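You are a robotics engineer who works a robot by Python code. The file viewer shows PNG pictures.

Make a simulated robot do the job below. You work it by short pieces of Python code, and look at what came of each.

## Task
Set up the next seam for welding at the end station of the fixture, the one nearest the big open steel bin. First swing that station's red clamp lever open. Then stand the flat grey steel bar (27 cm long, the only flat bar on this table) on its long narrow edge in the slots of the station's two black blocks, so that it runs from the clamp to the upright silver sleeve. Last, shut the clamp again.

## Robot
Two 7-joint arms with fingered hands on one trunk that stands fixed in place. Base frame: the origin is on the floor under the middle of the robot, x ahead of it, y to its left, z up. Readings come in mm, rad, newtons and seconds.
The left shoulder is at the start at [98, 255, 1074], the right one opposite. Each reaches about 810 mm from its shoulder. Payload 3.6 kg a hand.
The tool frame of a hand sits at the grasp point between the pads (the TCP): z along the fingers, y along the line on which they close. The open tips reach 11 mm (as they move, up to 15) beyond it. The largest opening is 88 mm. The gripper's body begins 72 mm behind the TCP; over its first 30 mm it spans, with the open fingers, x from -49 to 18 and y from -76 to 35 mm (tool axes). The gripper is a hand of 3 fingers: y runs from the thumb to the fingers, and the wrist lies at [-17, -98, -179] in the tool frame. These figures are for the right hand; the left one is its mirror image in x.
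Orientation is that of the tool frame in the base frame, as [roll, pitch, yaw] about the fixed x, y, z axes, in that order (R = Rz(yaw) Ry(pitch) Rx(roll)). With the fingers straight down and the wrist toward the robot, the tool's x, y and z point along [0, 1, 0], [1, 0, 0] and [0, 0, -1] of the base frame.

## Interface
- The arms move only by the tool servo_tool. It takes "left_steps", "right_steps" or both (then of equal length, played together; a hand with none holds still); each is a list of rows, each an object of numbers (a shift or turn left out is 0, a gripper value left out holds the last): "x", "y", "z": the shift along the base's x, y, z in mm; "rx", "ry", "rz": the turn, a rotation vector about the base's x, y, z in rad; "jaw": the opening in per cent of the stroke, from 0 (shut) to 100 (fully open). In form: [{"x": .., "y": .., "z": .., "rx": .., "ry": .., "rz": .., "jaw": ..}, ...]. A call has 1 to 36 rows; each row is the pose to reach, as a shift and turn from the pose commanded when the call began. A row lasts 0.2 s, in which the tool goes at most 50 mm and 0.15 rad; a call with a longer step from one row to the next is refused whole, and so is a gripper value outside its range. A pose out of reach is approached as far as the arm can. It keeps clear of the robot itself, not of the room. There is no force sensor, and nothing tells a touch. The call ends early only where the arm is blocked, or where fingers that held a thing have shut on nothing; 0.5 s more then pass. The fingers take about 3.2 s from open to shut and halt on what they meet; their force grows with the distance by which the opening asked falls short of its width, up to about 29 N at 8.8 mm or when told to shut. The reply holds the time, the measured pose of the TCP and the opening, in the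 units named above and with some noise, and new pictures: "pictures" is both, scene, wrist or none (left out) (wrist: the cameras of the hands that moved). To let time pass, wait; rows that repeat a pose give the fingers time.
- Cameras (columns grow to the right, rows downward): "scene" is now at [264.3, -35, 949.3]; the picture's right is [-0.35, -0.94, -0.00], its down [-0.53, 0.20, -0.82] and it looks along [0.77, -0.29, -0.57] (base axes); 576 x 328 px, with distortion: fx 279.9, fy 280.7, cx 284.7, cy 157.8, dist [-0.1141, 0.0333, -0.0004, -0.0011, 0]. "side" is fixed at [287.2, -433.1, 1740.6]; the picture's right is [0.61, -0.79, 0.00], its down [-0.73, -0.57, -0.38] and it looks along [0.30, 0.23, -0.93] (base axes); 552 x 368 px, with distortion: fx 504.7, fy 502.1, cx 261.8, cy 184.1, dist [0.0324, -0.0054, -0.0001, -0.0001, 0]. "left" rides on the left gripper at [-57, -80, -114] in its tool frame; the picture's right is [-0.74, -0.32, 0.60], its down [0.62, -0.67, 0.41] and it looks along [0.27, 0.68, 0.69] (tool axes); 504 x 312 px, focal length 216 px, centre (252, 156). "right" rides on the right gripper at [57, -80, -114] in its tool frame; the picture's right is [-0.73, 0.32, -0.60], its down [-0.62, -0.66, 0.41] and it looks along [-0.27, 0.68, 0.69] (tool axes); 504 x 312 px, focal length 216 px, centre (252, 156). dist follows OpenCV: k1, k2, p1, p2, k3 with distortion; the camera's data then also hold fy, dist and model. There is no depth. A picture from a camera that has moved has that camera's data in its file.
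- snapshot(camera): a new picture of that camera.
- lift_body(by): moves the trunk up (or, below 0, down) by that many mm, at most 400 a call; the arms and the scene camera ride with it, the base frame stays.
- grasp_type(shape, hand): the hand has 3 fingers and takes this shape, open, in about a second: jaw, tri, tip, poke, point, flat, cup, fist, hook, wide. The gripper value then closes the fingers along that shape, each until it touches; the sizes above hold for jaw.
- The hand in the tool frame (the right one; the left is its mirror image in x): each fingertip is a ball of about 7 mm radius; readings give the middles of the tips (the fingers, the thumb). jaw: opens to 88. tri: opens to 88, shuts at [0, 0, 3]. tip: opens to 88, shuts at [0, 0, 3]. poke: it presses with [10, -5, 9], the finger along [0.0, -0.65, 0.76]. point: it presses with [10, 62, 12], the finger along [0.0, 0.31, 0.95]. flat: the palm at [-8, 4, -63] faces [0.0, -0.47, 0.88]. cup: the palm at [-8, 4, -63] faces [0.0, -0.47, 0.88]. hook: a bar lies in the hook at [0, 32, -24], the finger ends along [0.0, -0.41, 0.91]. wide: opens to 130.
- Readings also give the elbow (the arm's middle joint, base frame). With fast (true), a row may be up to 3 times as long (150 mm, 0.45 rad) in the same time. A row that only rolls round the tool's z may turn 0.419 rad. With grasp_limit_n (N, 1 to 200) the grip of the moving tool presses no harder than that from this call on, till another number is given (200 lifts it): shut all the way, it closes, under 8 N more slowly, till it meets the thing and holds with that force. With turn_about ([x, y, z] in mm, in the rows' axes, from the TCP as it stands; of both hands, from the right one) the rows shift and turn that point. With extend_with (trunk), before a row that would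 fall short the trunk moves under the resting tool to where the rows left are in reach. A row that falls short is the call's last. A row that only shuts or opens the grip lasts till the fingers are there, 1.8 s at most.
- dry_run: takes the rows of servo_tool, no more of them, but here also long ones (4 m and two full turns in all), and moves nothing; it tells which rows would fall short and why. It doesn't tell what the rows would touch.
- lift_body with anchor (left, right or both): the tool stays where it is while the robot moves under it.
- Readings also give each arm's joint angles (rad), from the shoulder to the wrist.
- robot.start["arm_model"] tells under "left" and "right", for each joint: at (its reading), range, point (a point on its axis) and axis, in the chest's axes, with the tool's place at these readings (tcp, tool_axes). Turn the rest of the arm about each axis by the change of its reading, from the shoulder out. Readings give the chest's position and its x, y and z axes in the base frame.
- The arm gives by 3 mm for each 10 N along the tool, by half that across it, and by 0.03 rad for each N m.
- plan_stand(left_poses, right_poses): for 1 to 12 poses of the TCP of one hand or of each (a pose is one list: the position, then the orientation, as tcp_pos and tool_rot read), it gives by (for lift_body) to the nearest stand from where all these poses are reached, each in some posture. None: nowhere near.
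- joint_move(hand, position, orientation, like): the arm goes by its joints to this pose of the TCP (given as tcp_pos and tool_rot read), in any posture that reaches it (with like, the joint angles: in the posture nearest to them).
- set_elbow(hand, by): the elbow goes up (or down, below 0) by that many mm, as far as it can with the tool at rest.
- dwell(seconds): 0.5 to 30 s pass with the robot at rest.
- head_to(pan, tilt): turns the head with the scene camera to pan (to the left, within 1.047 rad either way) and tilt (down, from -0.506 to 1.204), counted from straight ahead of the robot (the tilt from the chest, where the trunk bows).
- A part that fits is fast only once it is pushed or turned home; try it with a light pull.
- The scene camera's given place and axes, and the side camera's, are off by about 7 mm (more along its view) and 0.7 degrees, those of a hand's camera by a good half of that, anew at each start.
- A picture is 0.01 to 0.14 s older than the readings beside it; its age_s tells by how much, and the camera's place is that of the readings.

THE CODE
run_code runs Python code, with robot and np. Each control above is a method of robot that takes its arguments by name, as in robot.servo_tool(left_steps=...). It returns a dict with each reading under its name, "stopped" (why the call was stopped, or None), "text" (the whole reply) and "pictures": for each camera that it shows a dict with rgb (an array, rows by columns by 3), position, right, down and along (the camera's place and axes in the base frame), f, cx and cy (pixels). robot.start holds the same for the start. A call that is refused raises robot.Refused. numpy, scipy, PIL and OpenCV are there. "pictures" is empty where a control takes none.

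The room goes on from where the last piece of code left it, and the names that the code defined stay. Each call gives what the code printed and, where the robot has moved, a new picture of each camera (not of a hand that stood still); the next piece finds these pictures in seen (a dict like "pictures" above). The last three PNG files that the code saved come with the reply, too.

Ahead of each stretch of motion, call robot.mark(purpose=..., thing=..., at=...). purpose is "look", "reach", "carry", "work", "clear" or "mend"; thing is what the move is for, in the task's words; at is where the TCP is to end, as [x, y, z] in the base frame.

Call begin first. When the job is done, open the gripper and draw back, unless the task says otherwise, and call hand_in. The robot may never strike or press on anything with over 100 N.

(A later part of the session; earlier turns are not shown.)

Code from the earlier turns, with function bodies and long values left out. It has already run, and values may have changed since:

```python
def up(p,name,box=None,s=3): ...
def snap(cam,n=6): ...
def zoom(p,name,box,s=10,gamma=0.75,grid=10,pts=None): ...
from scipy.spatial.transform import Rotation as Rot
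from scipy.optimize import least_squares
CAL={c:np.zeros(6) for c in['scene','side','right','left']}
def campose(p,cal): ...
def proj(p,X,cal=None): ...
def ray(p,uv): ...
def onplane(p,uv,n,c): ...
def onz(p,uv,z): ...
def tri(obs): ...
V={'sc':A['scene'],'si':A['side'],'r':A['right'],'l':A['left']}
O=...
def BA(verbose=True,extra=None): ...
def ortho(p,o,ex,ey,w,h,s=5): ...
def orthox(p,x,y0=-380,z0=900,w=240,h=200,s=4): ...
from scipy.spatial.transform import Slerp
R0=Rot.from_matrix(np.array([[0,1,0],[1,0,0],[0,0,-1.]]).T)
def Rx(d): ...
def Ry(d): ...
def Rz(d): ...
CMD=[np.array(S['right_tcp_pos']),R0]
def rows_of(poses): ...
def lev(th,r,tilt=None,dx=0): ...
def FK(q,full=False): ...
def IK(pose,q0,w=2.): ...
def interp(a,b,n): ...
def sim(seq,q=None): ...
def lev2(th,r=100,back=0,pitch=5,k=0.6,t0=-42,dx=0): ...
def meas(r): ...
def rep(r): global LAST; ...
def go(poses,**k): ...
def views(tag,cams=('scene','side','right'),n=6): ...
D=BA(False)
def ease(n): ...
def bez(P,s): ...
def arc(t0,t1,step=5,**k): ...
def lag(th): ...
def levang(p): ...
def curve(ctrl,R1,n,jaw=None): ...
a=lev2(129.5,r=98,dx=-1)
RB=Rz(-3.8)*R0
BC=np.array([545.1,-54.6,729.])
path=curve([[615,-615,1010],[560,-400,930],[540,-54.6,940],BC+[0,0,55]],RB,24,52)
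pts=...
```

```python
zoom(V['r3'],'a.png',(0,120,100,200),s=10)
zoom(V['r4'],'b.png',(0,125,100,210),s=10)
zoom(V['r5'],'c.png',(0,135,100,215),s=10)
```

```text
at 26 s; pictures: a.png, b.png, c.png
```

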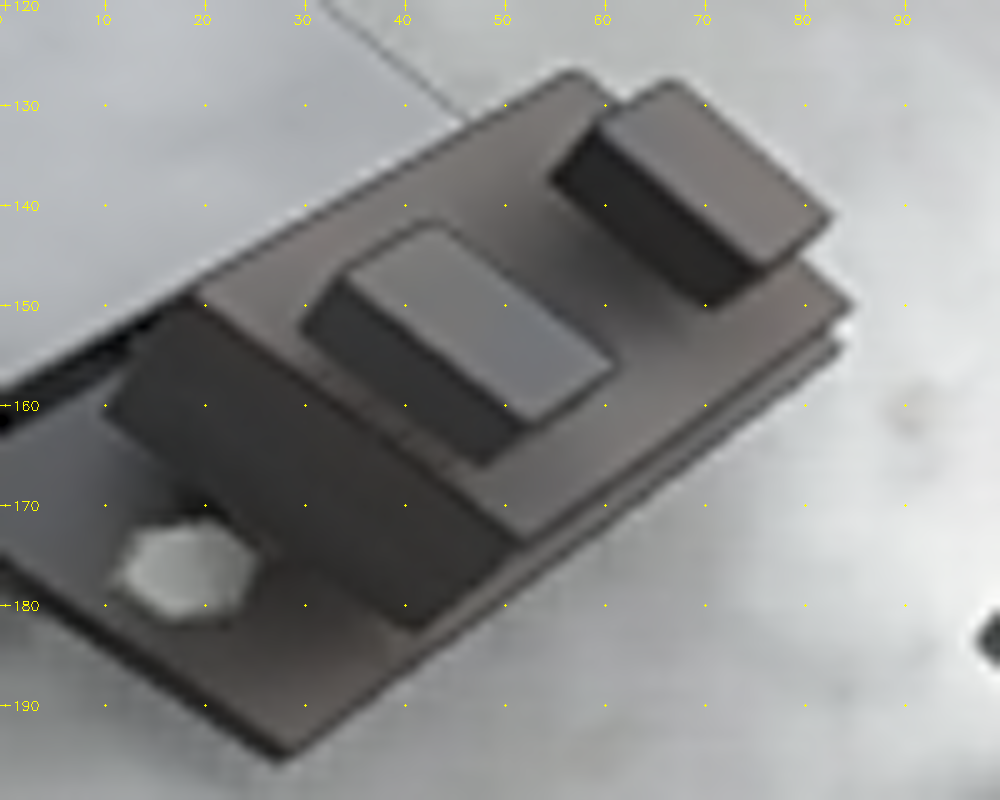

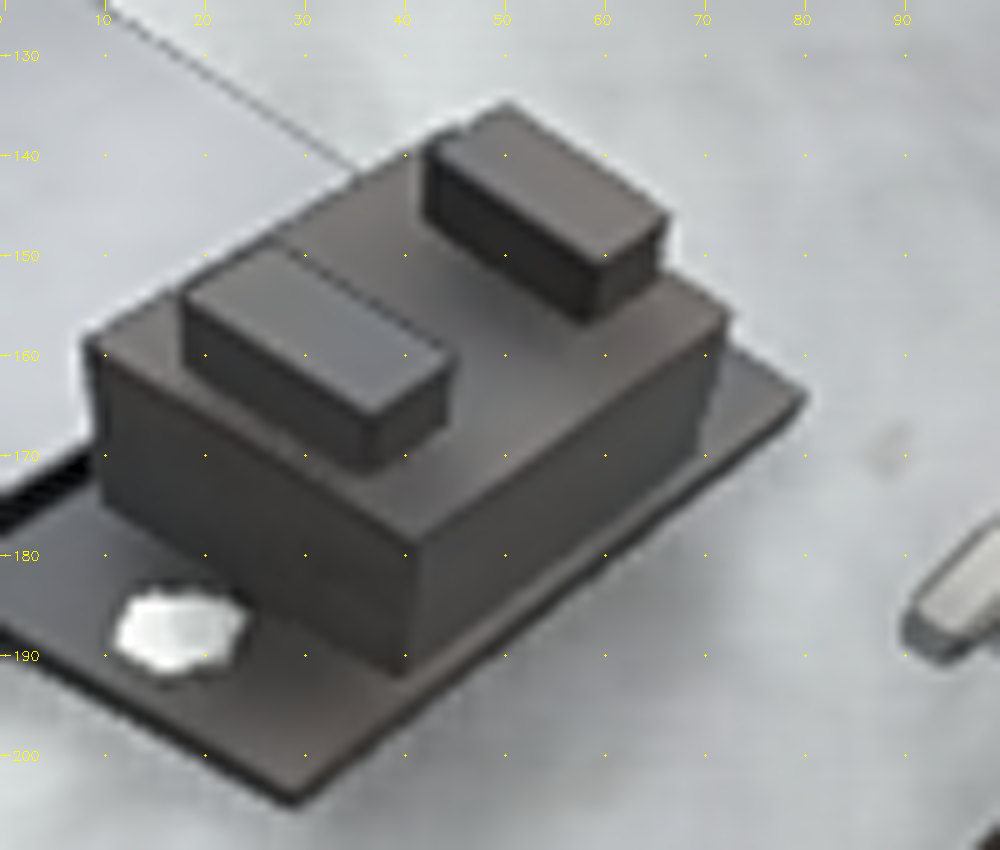

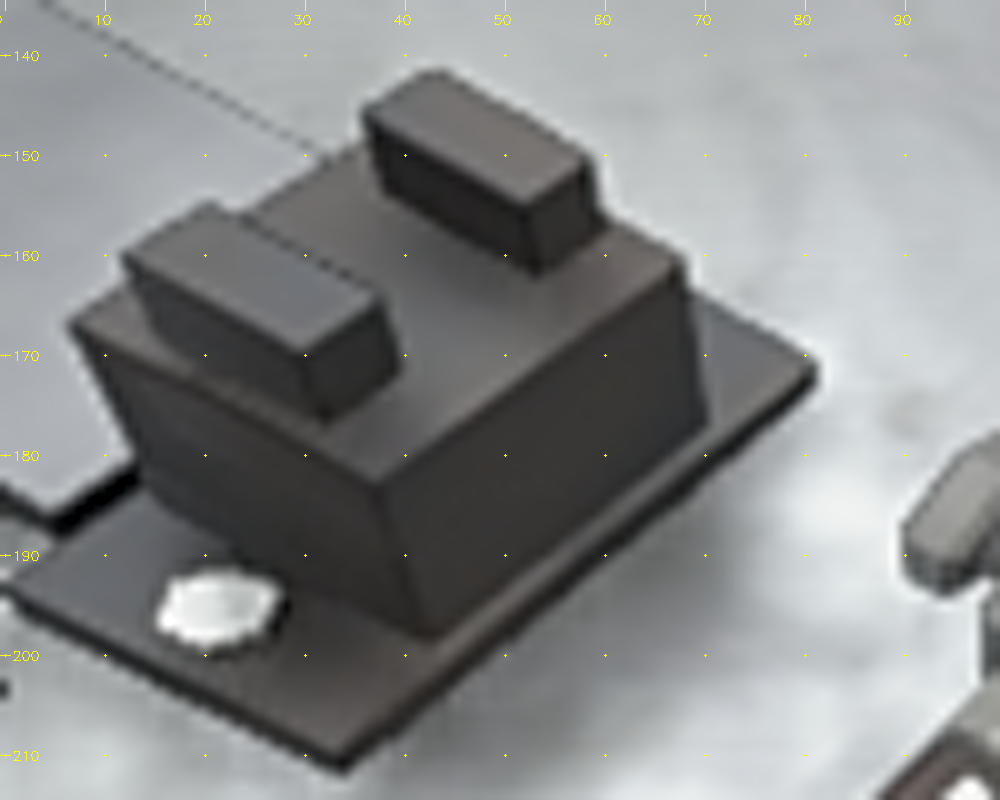

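```python
def px(x,y,b0,b1,s): return (b0+x/s-.5,b1+y/s-.5)
def add(v,b0,b1,s,**k):
    for n,(x,y) in k.items(): O.setdefault(n,{})[v]=px(x,y,b0,b1,s)
add('r9',40,15,7,s1=(729,399),s2=(962,447),s3=(1221,256),s4=(1159,66),barLtn=(56,610),barLtf=(151,562),barLbn=(77,821))
O['barLtf']['sc']=(99.1,192.9)
add('r9',280,235,9,barRtn=(376,543),barRtf=(390,454),barRbn=(104,529),sb1=(635,126),sb2=(969,372),scr2=(1157,565))
add('r2',0,60,8,scr2=(444,831),jN_NL=(885,738),jN_FL=(947,678),jN_NR=(980,880),jN_FR=(1038,824),jF_NL=(1060,594),jF_FL=(1114,549),jF_NR=(1135,733),jF_FR=(1186,689),t2NL=(683,679),t2FL=(973,473),t2NR=(867,932))
add('r1',0,130,10,jN_NL=(793,607),jN_FL=(858,553),jN_NR=(885,722),jN_FR=(951,663),jF_NL=(965,457),jF_FL=(1021,409),jF_NR=(1048,568),jF_FR=(1103,515),t2NL=(617,565),t2FL=(898,343),t2NR=(798,757))
add('r3',0,120,10,scr2=(187,571),jN_NL=(343,273),jN_FL=(432,218),jN_NR=(527,427),jN_FR=(619,365),jF_NL=(596,125),jF_FL=(673,77),jF_NR=(759,268),jF_FR=(835,215),t2NL=(195,291),t2FL=(573,68),t2NR=(523,543),t2FR=(855,305))
add('r4',0,125,10,scr2=(179,631),jN_NL=(181,294),jN_FL=(274,238),jN_NR=(369,416),jN_FR=(455,356),jF_NL=(425,151),jF_FL=(508,101),jF_NR=(594,264),jF_FR=(672,213),t2NL=(84,339),t2NR=(414,544),t2FR=(733,311))
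add('r5',0,135,10,scr2=(218,606),jN_NL=(120,255),jN_FL=(210,201),jN_NR=(302,351),jN_FR=(384,294),jF_NL=(359,111),jF_FL=(436,66),jF_NR=(524,204),jF_FR=(594,154),t2NL=(66,321),t2NR=(378,486),t2FR=(685,262))
def BA2(show=()):
    names=list(O); cams=list(CAL)
    vs=[v for v in V if any(v in O[n] for n in names)]
    for v in vs: V[v].pop('own',None)
    X0=np.array([tri(O[n])[0] for n in names])
    sig={c:(np.array([4,4,7,.008,.008,.008]) if c in('scene','side') else np.array([2.3,2.3,4,.0045,.0045,.0045])) for c in cams}
    sv=np.array([.4,.4,.4,.0015,.0015,.0015])
    idx={v:[i for i,n in enumerate(names) if v in O[n]] for v in vs}
    uv={v:np.array([O[names[i]][v] for i in idx[v]]) for v in vs}
    nc=6*len(cams); nv=6*len(vs)
    def f(x):
        cal={c:x[6*i:6*i+6] for i,c in enumerate(cams)}; dv=x[nc:nc+nv].reshape(-1,6); X=x[nc+nv:].reshape(-1,3); r=[]
        for v,d in zip(vs,dv):
            r.append(((proj(V[v],X[idx[v]],cal[V[v]['cam']]+d)-uv[v])/0.3).ravel()); r.append(d/sv*(30 if V[v]['cam']=='side' else 1))
        for c in cams: r.append(cal[c]/sig[c])
        D=dict(zip(names,X))
        r.append(np.array([(D['hex1'][2]-D['hex2'][2])/.3,(D['scr1'][2]-D['scr2'][2])/.3,(D['sl1'][2]-D['sl2'][2])/.4,(D['barLtn'][2]-D['barRtn'][2])/.3,(D['s1'][2]-D['s4'][2])/.5]))
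        return np.concatenate(r)
    r=least_squares(f,np.concatenate([CAL[c] for c in cams]+[np.zeros(nv),X0.ravel()]),x_scale='jac',loss='soft_l1',f_scale=2,max_nfev=25)
    for i,c in enumerate(cams): CAL[c]=r.x[6*i:6*i+6]; print(c,CAL[c][:3],np.degrees(CAL[c][3:]))
    X=r.x[nc+nv:].reshape(-1,3); sd=np.sqrt(np.diag(np.linalg.inv(r.jac.T@r.jac)))[nc+nv:].reshape(-1,3)
    for v,d in zip(vs,r.x[nc:nc+nv].reshape(-1,6)):
        V[v]['own']=CAL[V[v]['cam']]+d
        print(v,d[:3],np.degrees(d[3:]),'rms %.2f'%np.sqrt(np.mean((proj(V[v],X[idx[v]],V[v]['own'])-uv[v])**2)))
    for n,x,s in zip(names,X,sd): print(n,x,s)
    return dict(zip(names,X))
D=BA2()
print(np.linalg.norm(D['barLtn']-D['barRtn']),np.linalg.norm(D['barLtn']-D['barLtf']),np.linalg.norm(D['barRtn']-D['barRtf']))
```

```text
scene [ 1.65 -0.2   2.15] [ 0.29  0.41 -0.06]
side [-0.75 -0.31 -3.24] [-0.21 -0.25  0.46]
right [3.05 0.89 4.26] [-0.02  0.06 -0.37]
left [-1.23 -0.78 -9.78] [-0.04 -0.06  0.04]
sc [ 0.02 -0.    0.01] [ 0.01  0.01 -0.  ] rms 0.16
si [-0. -0. -0.] [-0. -0.  0.] rms 0.14
r [ 0.03  0.03 -0.06] [ 0.01 -0.02 -0.08] rms 0.19
l [-0.04 -0.02 -0.06] [-0.   -0.01  0.  ] rms 0.21
r1 [ 0.3  -0.08  0.16] [0.01 0.02 0.06] rms 0.22
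r2 [-0.12  0.02  0.16] [-0.01  0.01  0.02] rms 0.16
r3 [-0.26 -0.81 -0.43] [ 0.11 -0.1   0.06] rms 0.19
r4 [-0.02  0.12  0.01] [-0.02  0.   -0.03] rms 0.13
r5 [0.03 0.53 0.05] [-0.09  0.02 -0.07] rms 0.16
r9 [0.12 0.06 0.11] [ 0.    0.07 -0.  ] rms 0.17
sl1 [ 622.24 -157.29  815.7 ] [2.21 0.93 0.9 ]
hex1 [ 582.31 -116.27  720.28] [2.3  0.98 0.95]
sb1 [ 609.95 -258.52  726.34] [2.3  0.96 0.89]
scr1 [ 600.02 -205.6   726.82] [2.29 0.96 0.78]
barRtn [ 531.77 -189.83  738.95] [2.28 0.96 0.9 ]
barRtf [ 540.7  -190.46  739.82] [2.28 0.96 0.9 ]
barRbn [ 531.93 -189.25  700.37] [2.31 0.99 0.99]
a [ 610.15 -174.74  717.05] [2.33 0.97 1.05]
b [ 601.54 -143.09  716.64] [2.32 0.97 1.06]
c [ 589.84 -152.49  717.  ] [2.34 0.98 1.06]
d [ 579.75 -151.9   716.81] [2.33 0.98 1.06]
f [ 592.66 -186.87  717.51] [2.32 0.97 1.03]
hex2 [ 582.51 -389.8   720.25] [2.36 1.01 0.94]
scr2 [ 599.81 -403.75  726.82] [2.31 0.92 0.73]
sb2 [ 610.13 -348.95  726.49] [2.3  0.92 0.87]
plc [ 557.84 -527.25  716.93] [2.39 1.12 1.08]
barLtn [549.64  79.86 738.89] [2.26 1.1  0.94]
barLbn [549.85  79.7  699.38] [2.33 1.14 1.32]
s1 [641.69  67.72 718.9 ] [2.39 1.1  1.23]
s2 [664.27  42.27 718.96] [2.49 1.06 1.3 ]
s3 [755.08  35.32 719.22] [2.58 1.08 1.29]
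s4 [792.09  69.21 719.  ] [2.63 1.13 1.23]
sl2 [ 831.87 -148.79  815.63] [2.44 1.02 0.95]
pad [ 621.93 -438.37  776.94] [2.33 1.02 0.95]
barLtf [558.7   79.02 739.53] [2.33 1.15 1.26]
jN_NL [ 608.61 -396.29  770.68] [2.29 0.92 0.7 ]
jN_FL [ 615.8  -396.08  770.33] [2.29 0.91 0.71]
jN_NR [ 608.41 -411.39  770.47] [2.29 0.92 0.71]
jN_FR [ 615.67 -411.36  770.63] [2.29 0.91 0.71]
jF_NL [ 628.53 -396.24  770.6 ] [2.29 0.91 0.71]
jF_FL [ 635.72 -396.19  770.52] [2.3  0.91 0.72]
jF_NR [ 628.39 -411.35  770.49] [2.3  0.91 0.72]
jF_FR [ 635.66 -411.37  770.73] [2.3  0.91 0.72]
t2NL [ 606.47 -390.39  756.73] [2.29 0.92 0.71]
t2FL [ 637.24 -390.09  757.  ] [2.31 0.92 0.79]
t2NR [ 606.46 -417.44  756.24] [2.3  0.92 0.72]
t2FR [ 637.57 -417.41  756.47] [2.33 0.95 1.08]
270.28113547433344 9.12671201610626 9.001108322645
at 26 s; pictures: none, as the robot has not moved
```

```python
BC=np.array([545.8,-56.3,729.])
robot.mark(purpose='reach',thing='flat grey steel bar',at=BC.tolist())
p0=CMD[0].copy()
path=[(p0+(BC-p0)*s,RB,52-17*s) for s in ease(6)]
go(path+[(BC,RB,0)],grasp_limit_n=200)
views('10',('scene','side','right','left'))
def barcorners(c,R,L=270.3,T=9.05,H=39.5):
    return {(i,j,k):c+R.apply([i*T/2,j*L/2,k*H/2]) for i in(-1,1) for j in(-1,1) for k in(-1,1)}
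def boxlines(p,C):
    out=[]
    for a in C:
        for b in C:
            if a<b and sum(x!=y for x,y in zip(a,b))==1 and not(a[0]==1 and b[0]==1 and min(a[2],b[2])==-1) and not(a[2]==-1 and b[2]==-1 and a[0]!=b[0]): out.append(proj(p,np.linspace(C[a],C[b],12),p.get('own')))
    return out
B0=(np.array([545.2,-55.35,719.55]),Rz(-3.8))
zoom(V['r10'],'a.png',(0,0,504,312),s=3,grid=50,pts=boxlines(V['r10'],barcorners(*B0)))
zoom(V['sc10'],'b.png',(80,100,340,240),s=6,grid=20,pts=boxlines(V['sc10'],barcorners(*B0)))
```

```text
stopped None t 29.7 tcp [545.3 -55.1 730.1] err [-0.5  1.2  1.1] rot err deg [0.12 0.14 0.03] w 5.2
  q [1.03, 0.328, -1.201, 1.768, 0.269, -1.562, 1.248] tips [[10.5, 10.1, 3.4], [-9.6, 9.8, 3.1], [0.2, -9.1, 1.1]] chest [83.2, 0.7, 1077.0]
at 30 s; pictures: scene, right, side, a.png, b.png
```

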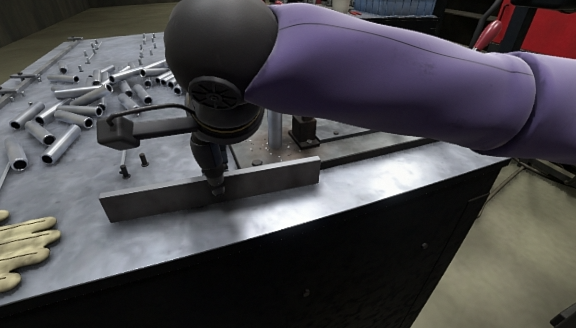

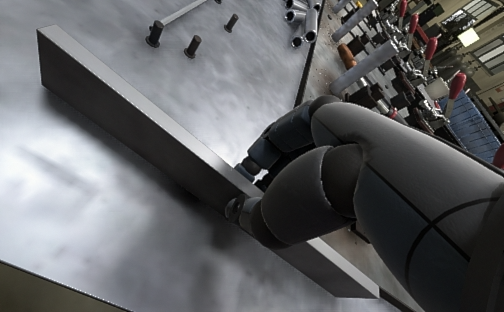

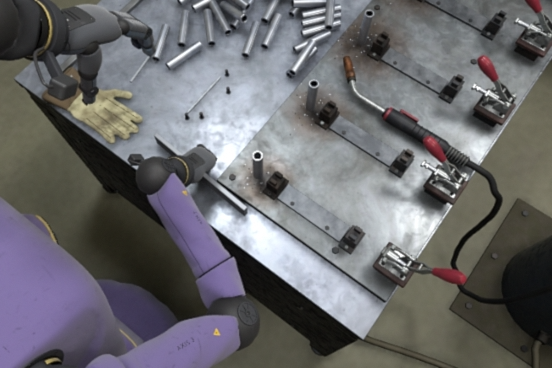

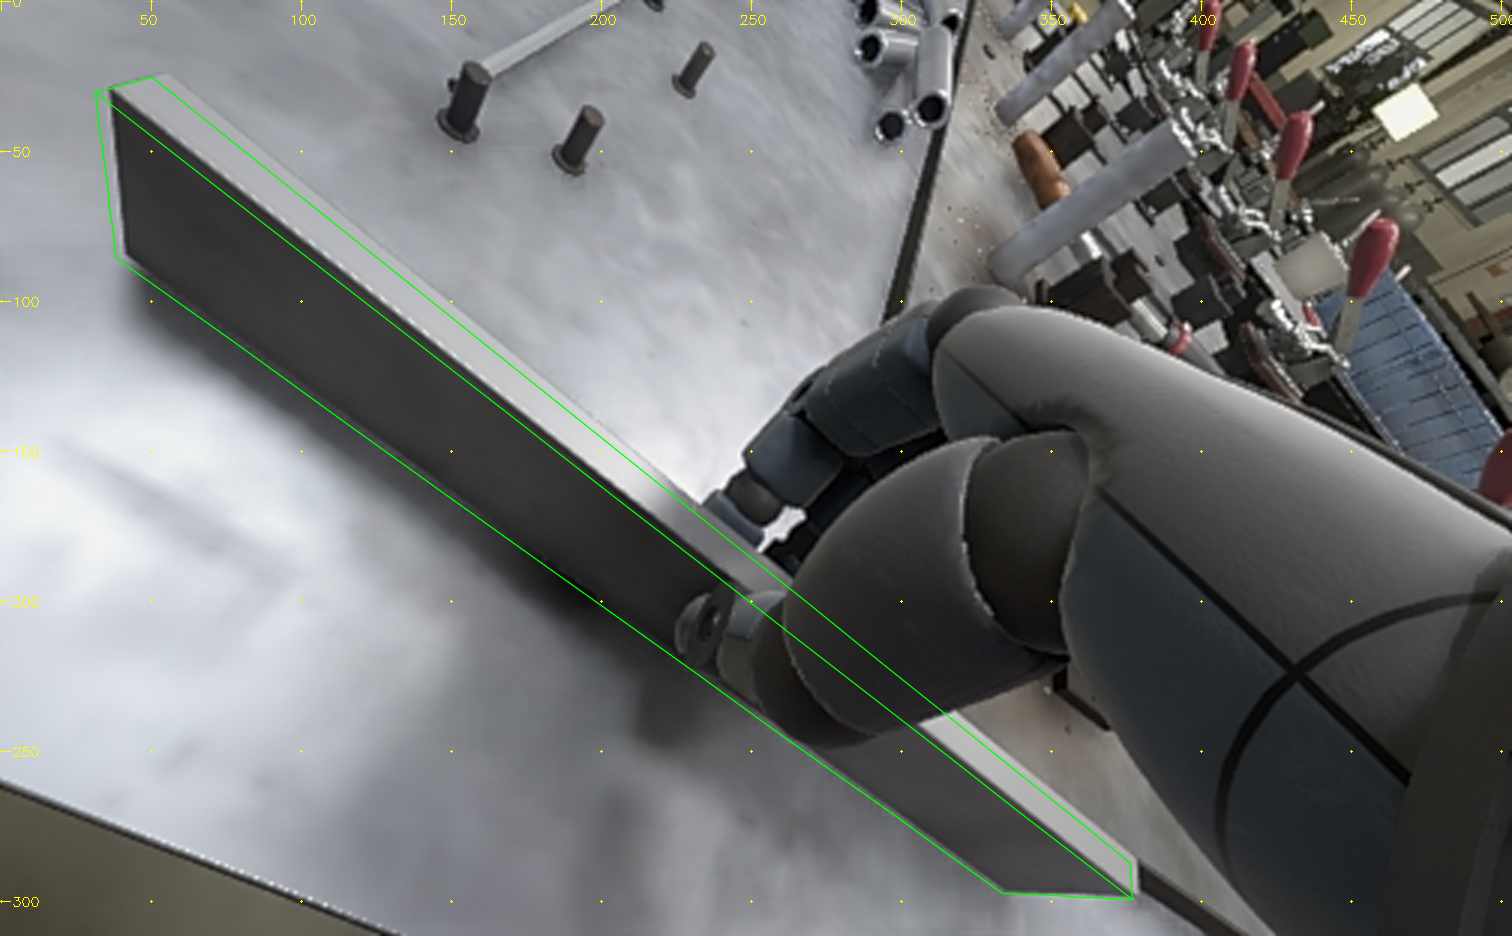

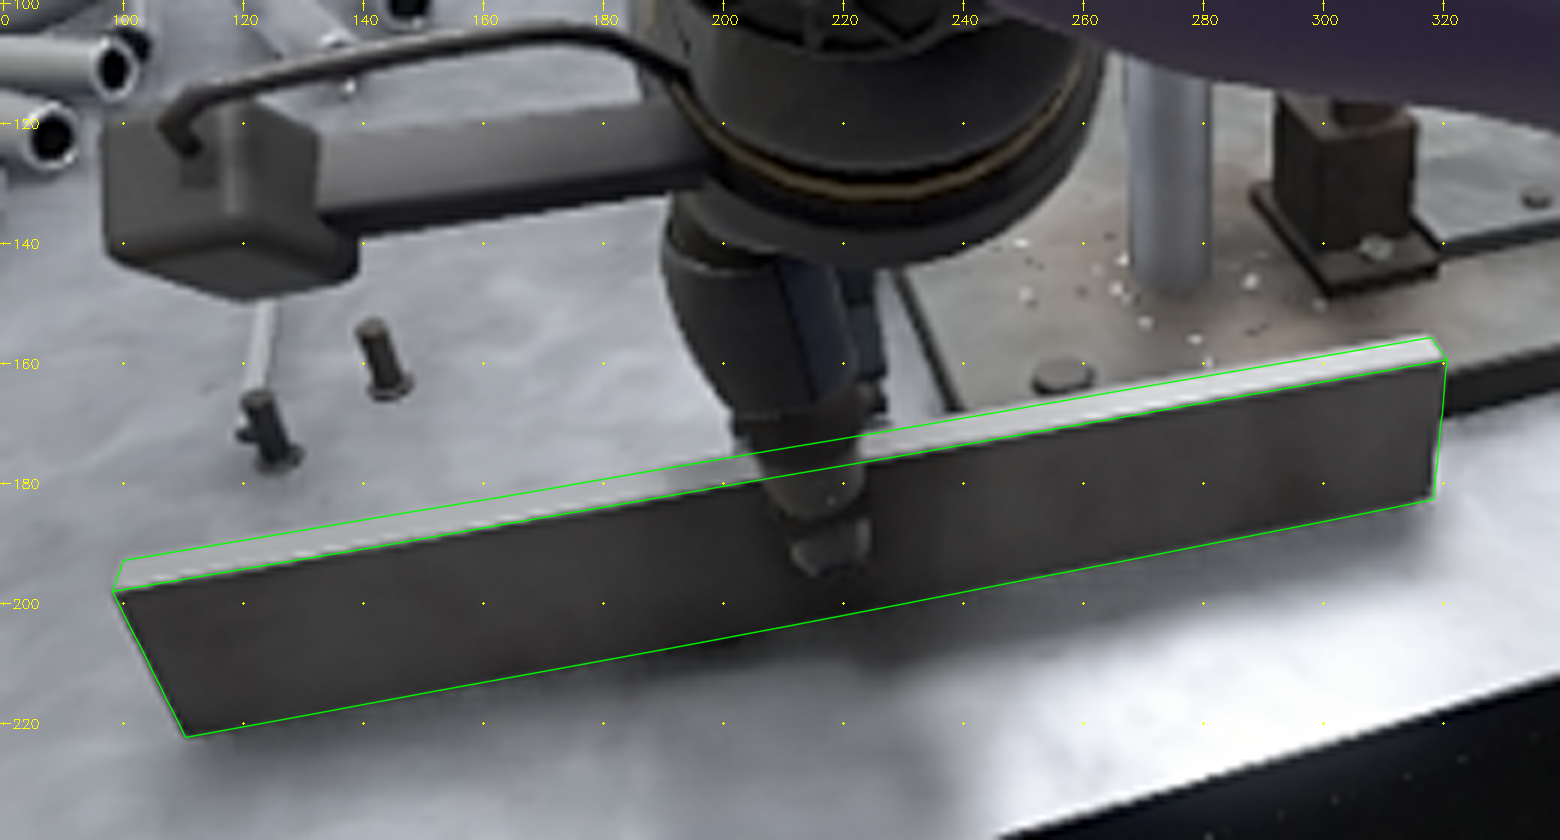

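```python
robot.mark(purpose='carry',thing='flat grey steel bar',at=[622,-307,787])
go(curve([BC+[0,0,40],BC+[0,-12,70]],RB,8))
views('11',('scene','side','right','left'))
p10,R10=V['r10']['tcp']; p,R=V['r11']['tcp']; dR=R*R10.inv()
B1=(p+dR.apply(B0[0]-p10),dR*B0[1])
zoom(V['r11'],'a.png',(0,0,504,312),s=3,grid=50,pts=boxlines(V['r11'],barcorners(*B1)))
zoom(V['sc11'],'b.png',(60,60,340,200),s=6,grid=20,pts=boxlines(V['sc11'],barcorners(*B1)))
```

```text
stopped None t 31.7 tcp [546.6 -69.  797.9] err [ 0.8 -0.7 -1.1] rot err deg [0.12 0.14 0.03] w 5.0
  q [1.108, 0.351, -1.101, 1.894, 0.37, -1.721, 1.194] tips [[10.5, 10.1, 3.4], [-9.6, 9.8, 3.1], [0.2, -9.1, 1.1]] chest [83.7, -0.8, 1077.2]
at 32 s; pictures: scene, right, side, a.png, b.png
```

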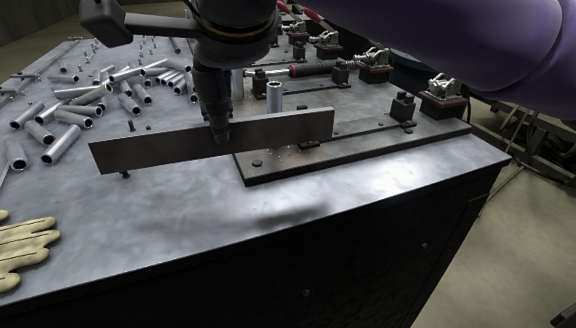

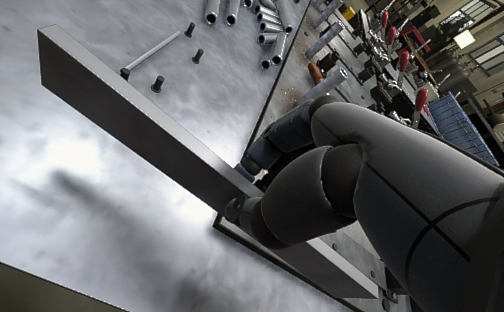

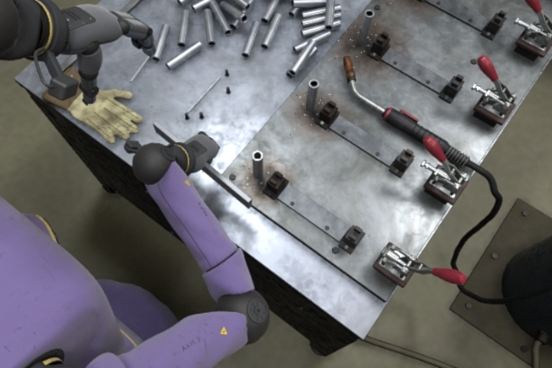

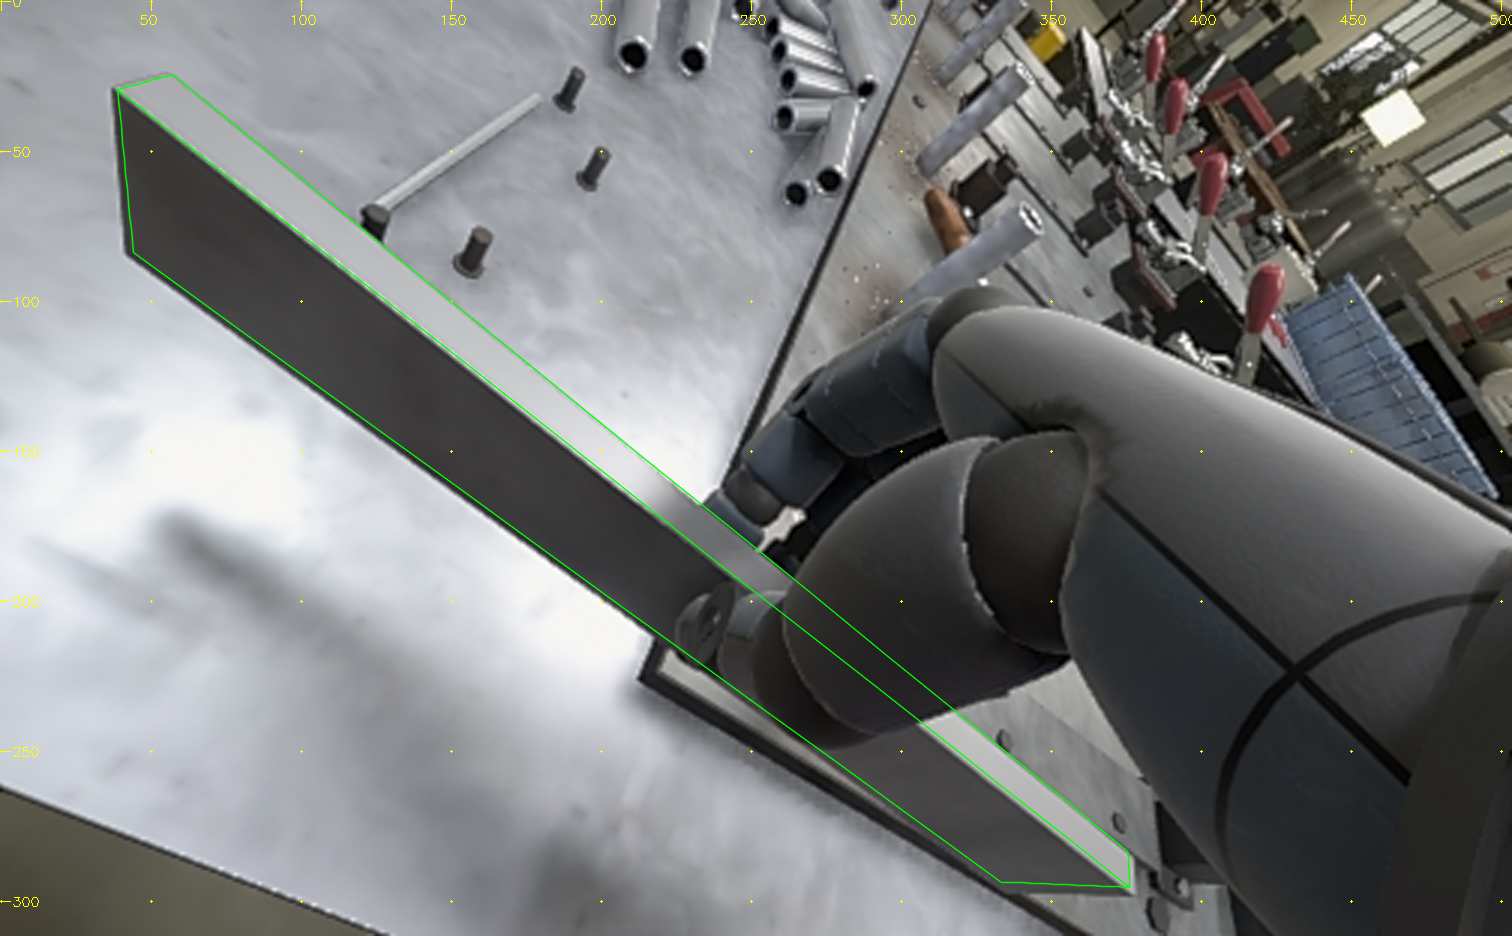

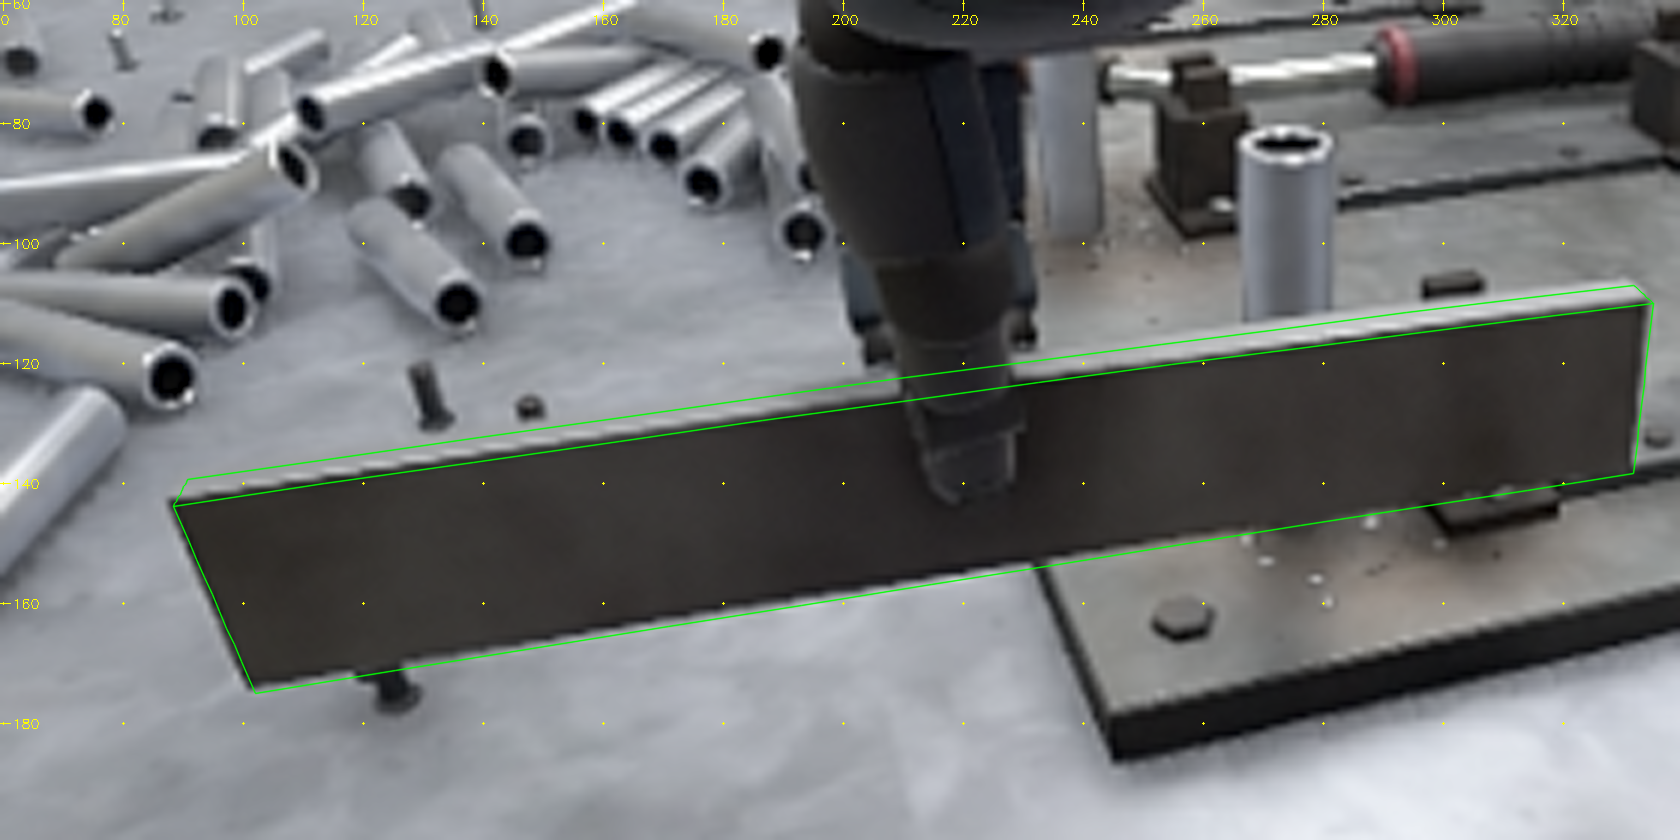

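```python
path=curve([[548,-230,835],[560,-325,830],[620,-313,835],[622.5,-310.5,811]],R0,16)
dmin=1e9
for p,R,_ in path:
    ax=R.apply([1,0,0]); pts=p[:2]+np.linspace(-135.5,135.5,200)[:,None]*ax[:2]
    d=np.linalg.norm(pts-D['sl1'][:2],axis=1).min()-11; dmin=min(dmin,d)
    print(p,'sleeve gap %.0f'%d,'right end %.0f'%pts[0,1])
assert dmin>6
go(path)
views('12',('scene','side','right','left'))
up(V['r12'],'a.png',s=3)
zoom(V['sc12'],'b.png',(255,45,475,160),s=7)
zoom(V['l12'],'c.png',(350,60,504,190),s=8)
```

```text
[545.84 -71.44 799.7 ] sleeve gap 71 right end -207
[545.99 -80.33 801.62] sleeve gap 70 right end -216
[546.27 -94.16 804.51] sleeve gap 69 right end -229
[ 546.77 -112.14  808.05] sleeve gap 67 right end -247
[ 547.62 -133.46  811.95] sleeve gap 65 right end -269
[ 548.98 -157.3   815.94] sleeve gap 62 right end -293
[ 551.12 -182.81  819.76] sleeve gap 59 right end -318
[ 554.36 -209.12  823.21] sleeve gap 55 right end -345
[ 559.12 -235.25  826.1 ] sleeve gap 50 right end -371
[ 565.96 -260.11  828.25] sleeve gap 43 right end -396
[ 575.55 -282.27  829.4 ] sleeve gap 34 right end -418
[ 588.42 -299.63  829.1 ] sleeve gap 22 right end -435
[ 603.45 -309.52  826.5 ] sleeve gap 14 right end -445
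[ 616.09 -311.79  820.97] sleeve gap 9 right end -447
[ 621.77 -310.89  814.1 ] sleeve gap 7 right end -446
[ 622.5 -310.5  811. ] sleeve gap 7 right end -446
stopped None t 36.0 tcp [ 623.3 -311.5  810.7] err [ 0.8 -1.  -0.3] rot err deg [ 0.06  0.02 -0.27] w 4.9
  q [1.086, 0.873, -0.866, 1.726, 0.763, -1.246, 0.695] tips [[10.5, 10.1, 3.4], [-9.6, 9.8, 3.1], [0.2, -9.1, 1.1]] chest [84.1, -1.3, 1076.9]
at 36 s; pictures: scene, right, side, a.png, b.png, c.png
```

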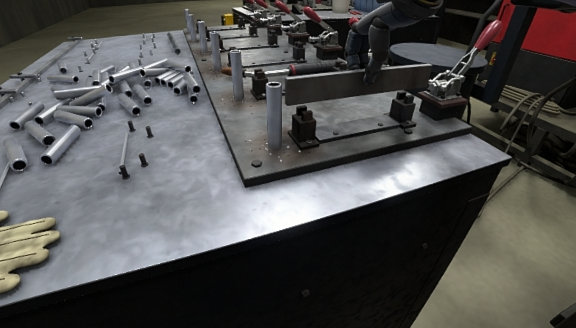

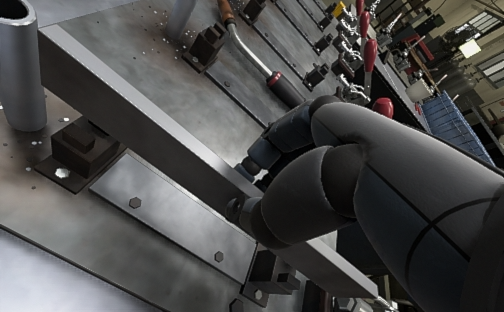

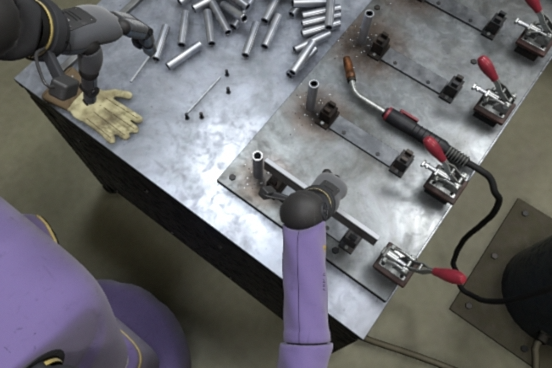

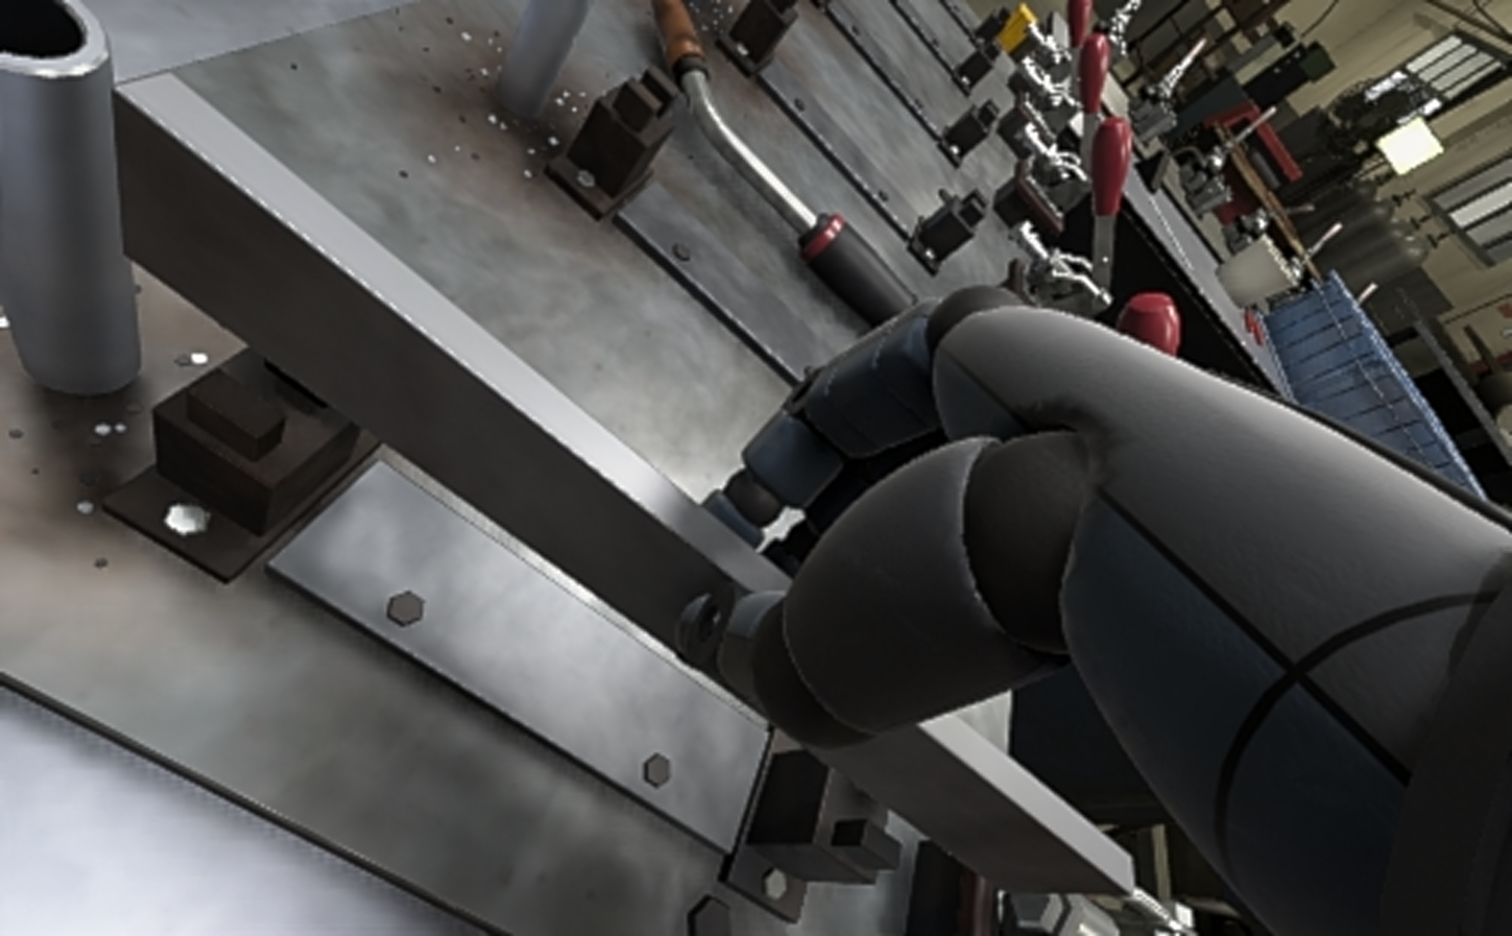

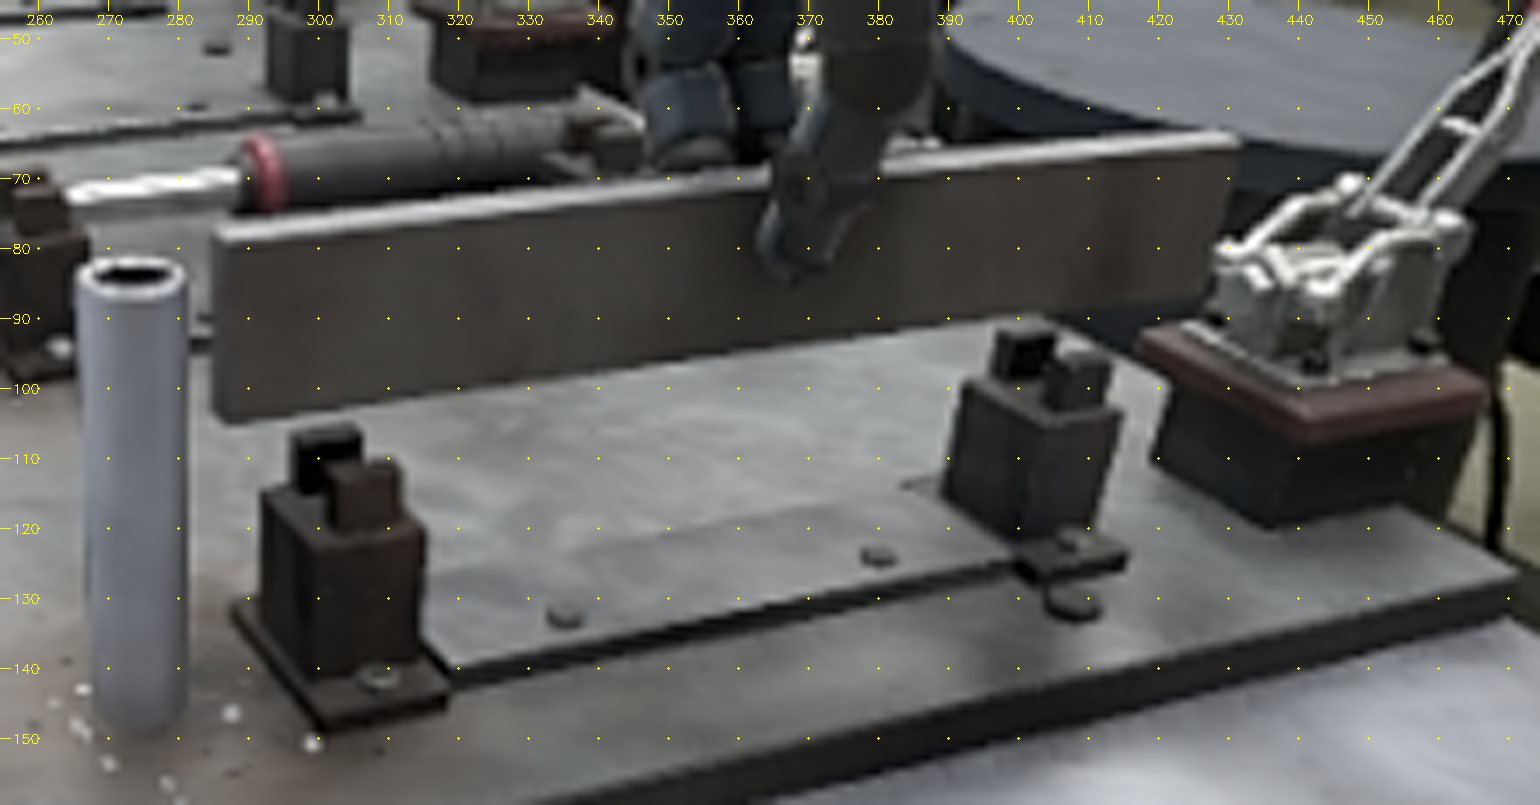

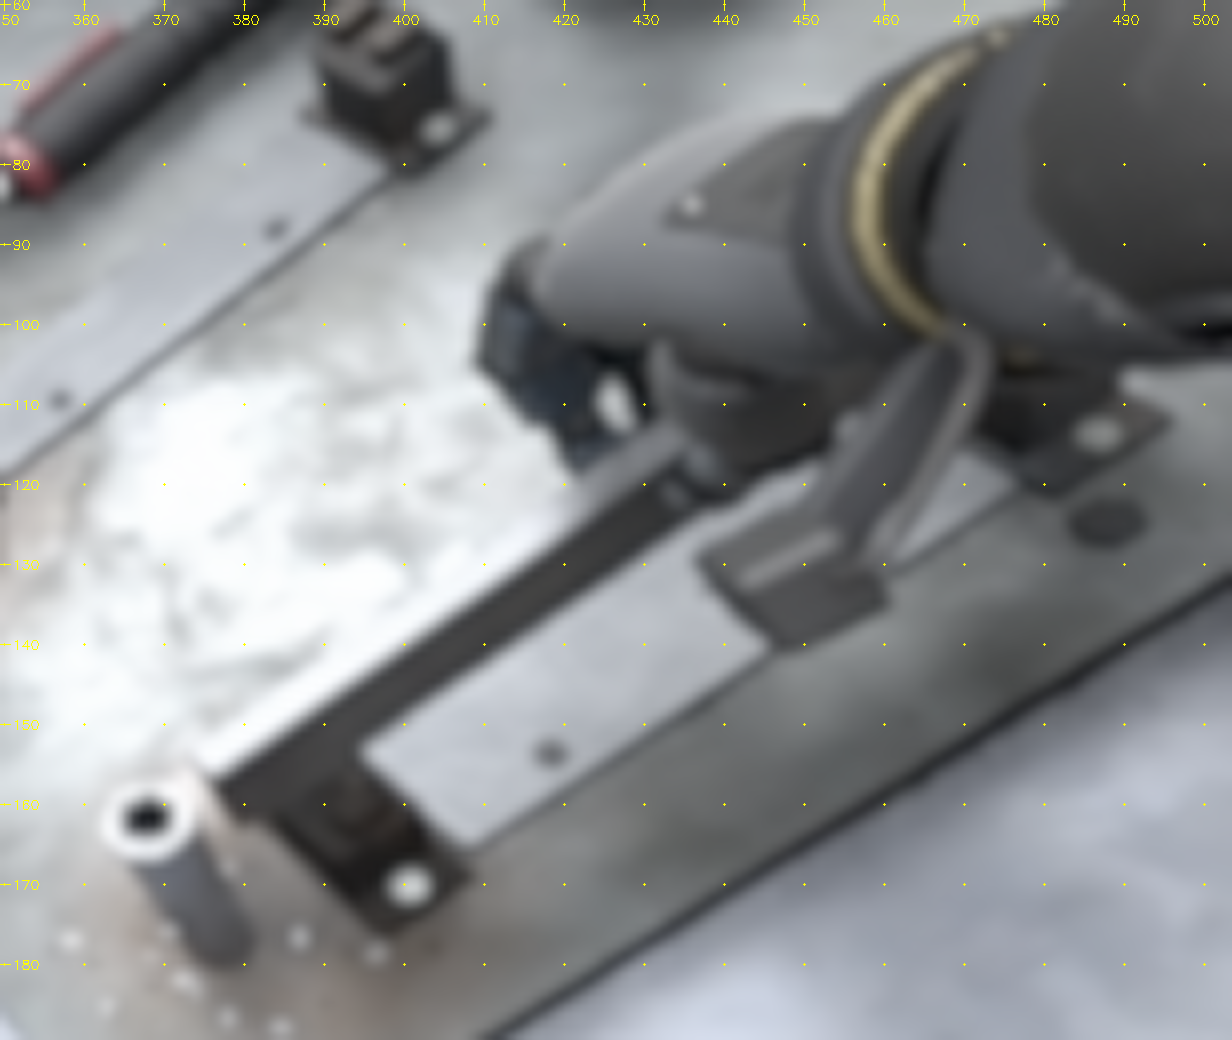

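```python
zoom(V['r12'],'a.png',(10,10,160,215),s=6,gamma=.6)
zoom(V['r12'],'b.png',(205,230,390,312),s=8,gamma=.6)
zoom(V['si12'],'c.png',(245,145,390,262),s=9)
```

```text
at 36 s; pictures: a.png, b.png, c.png
```

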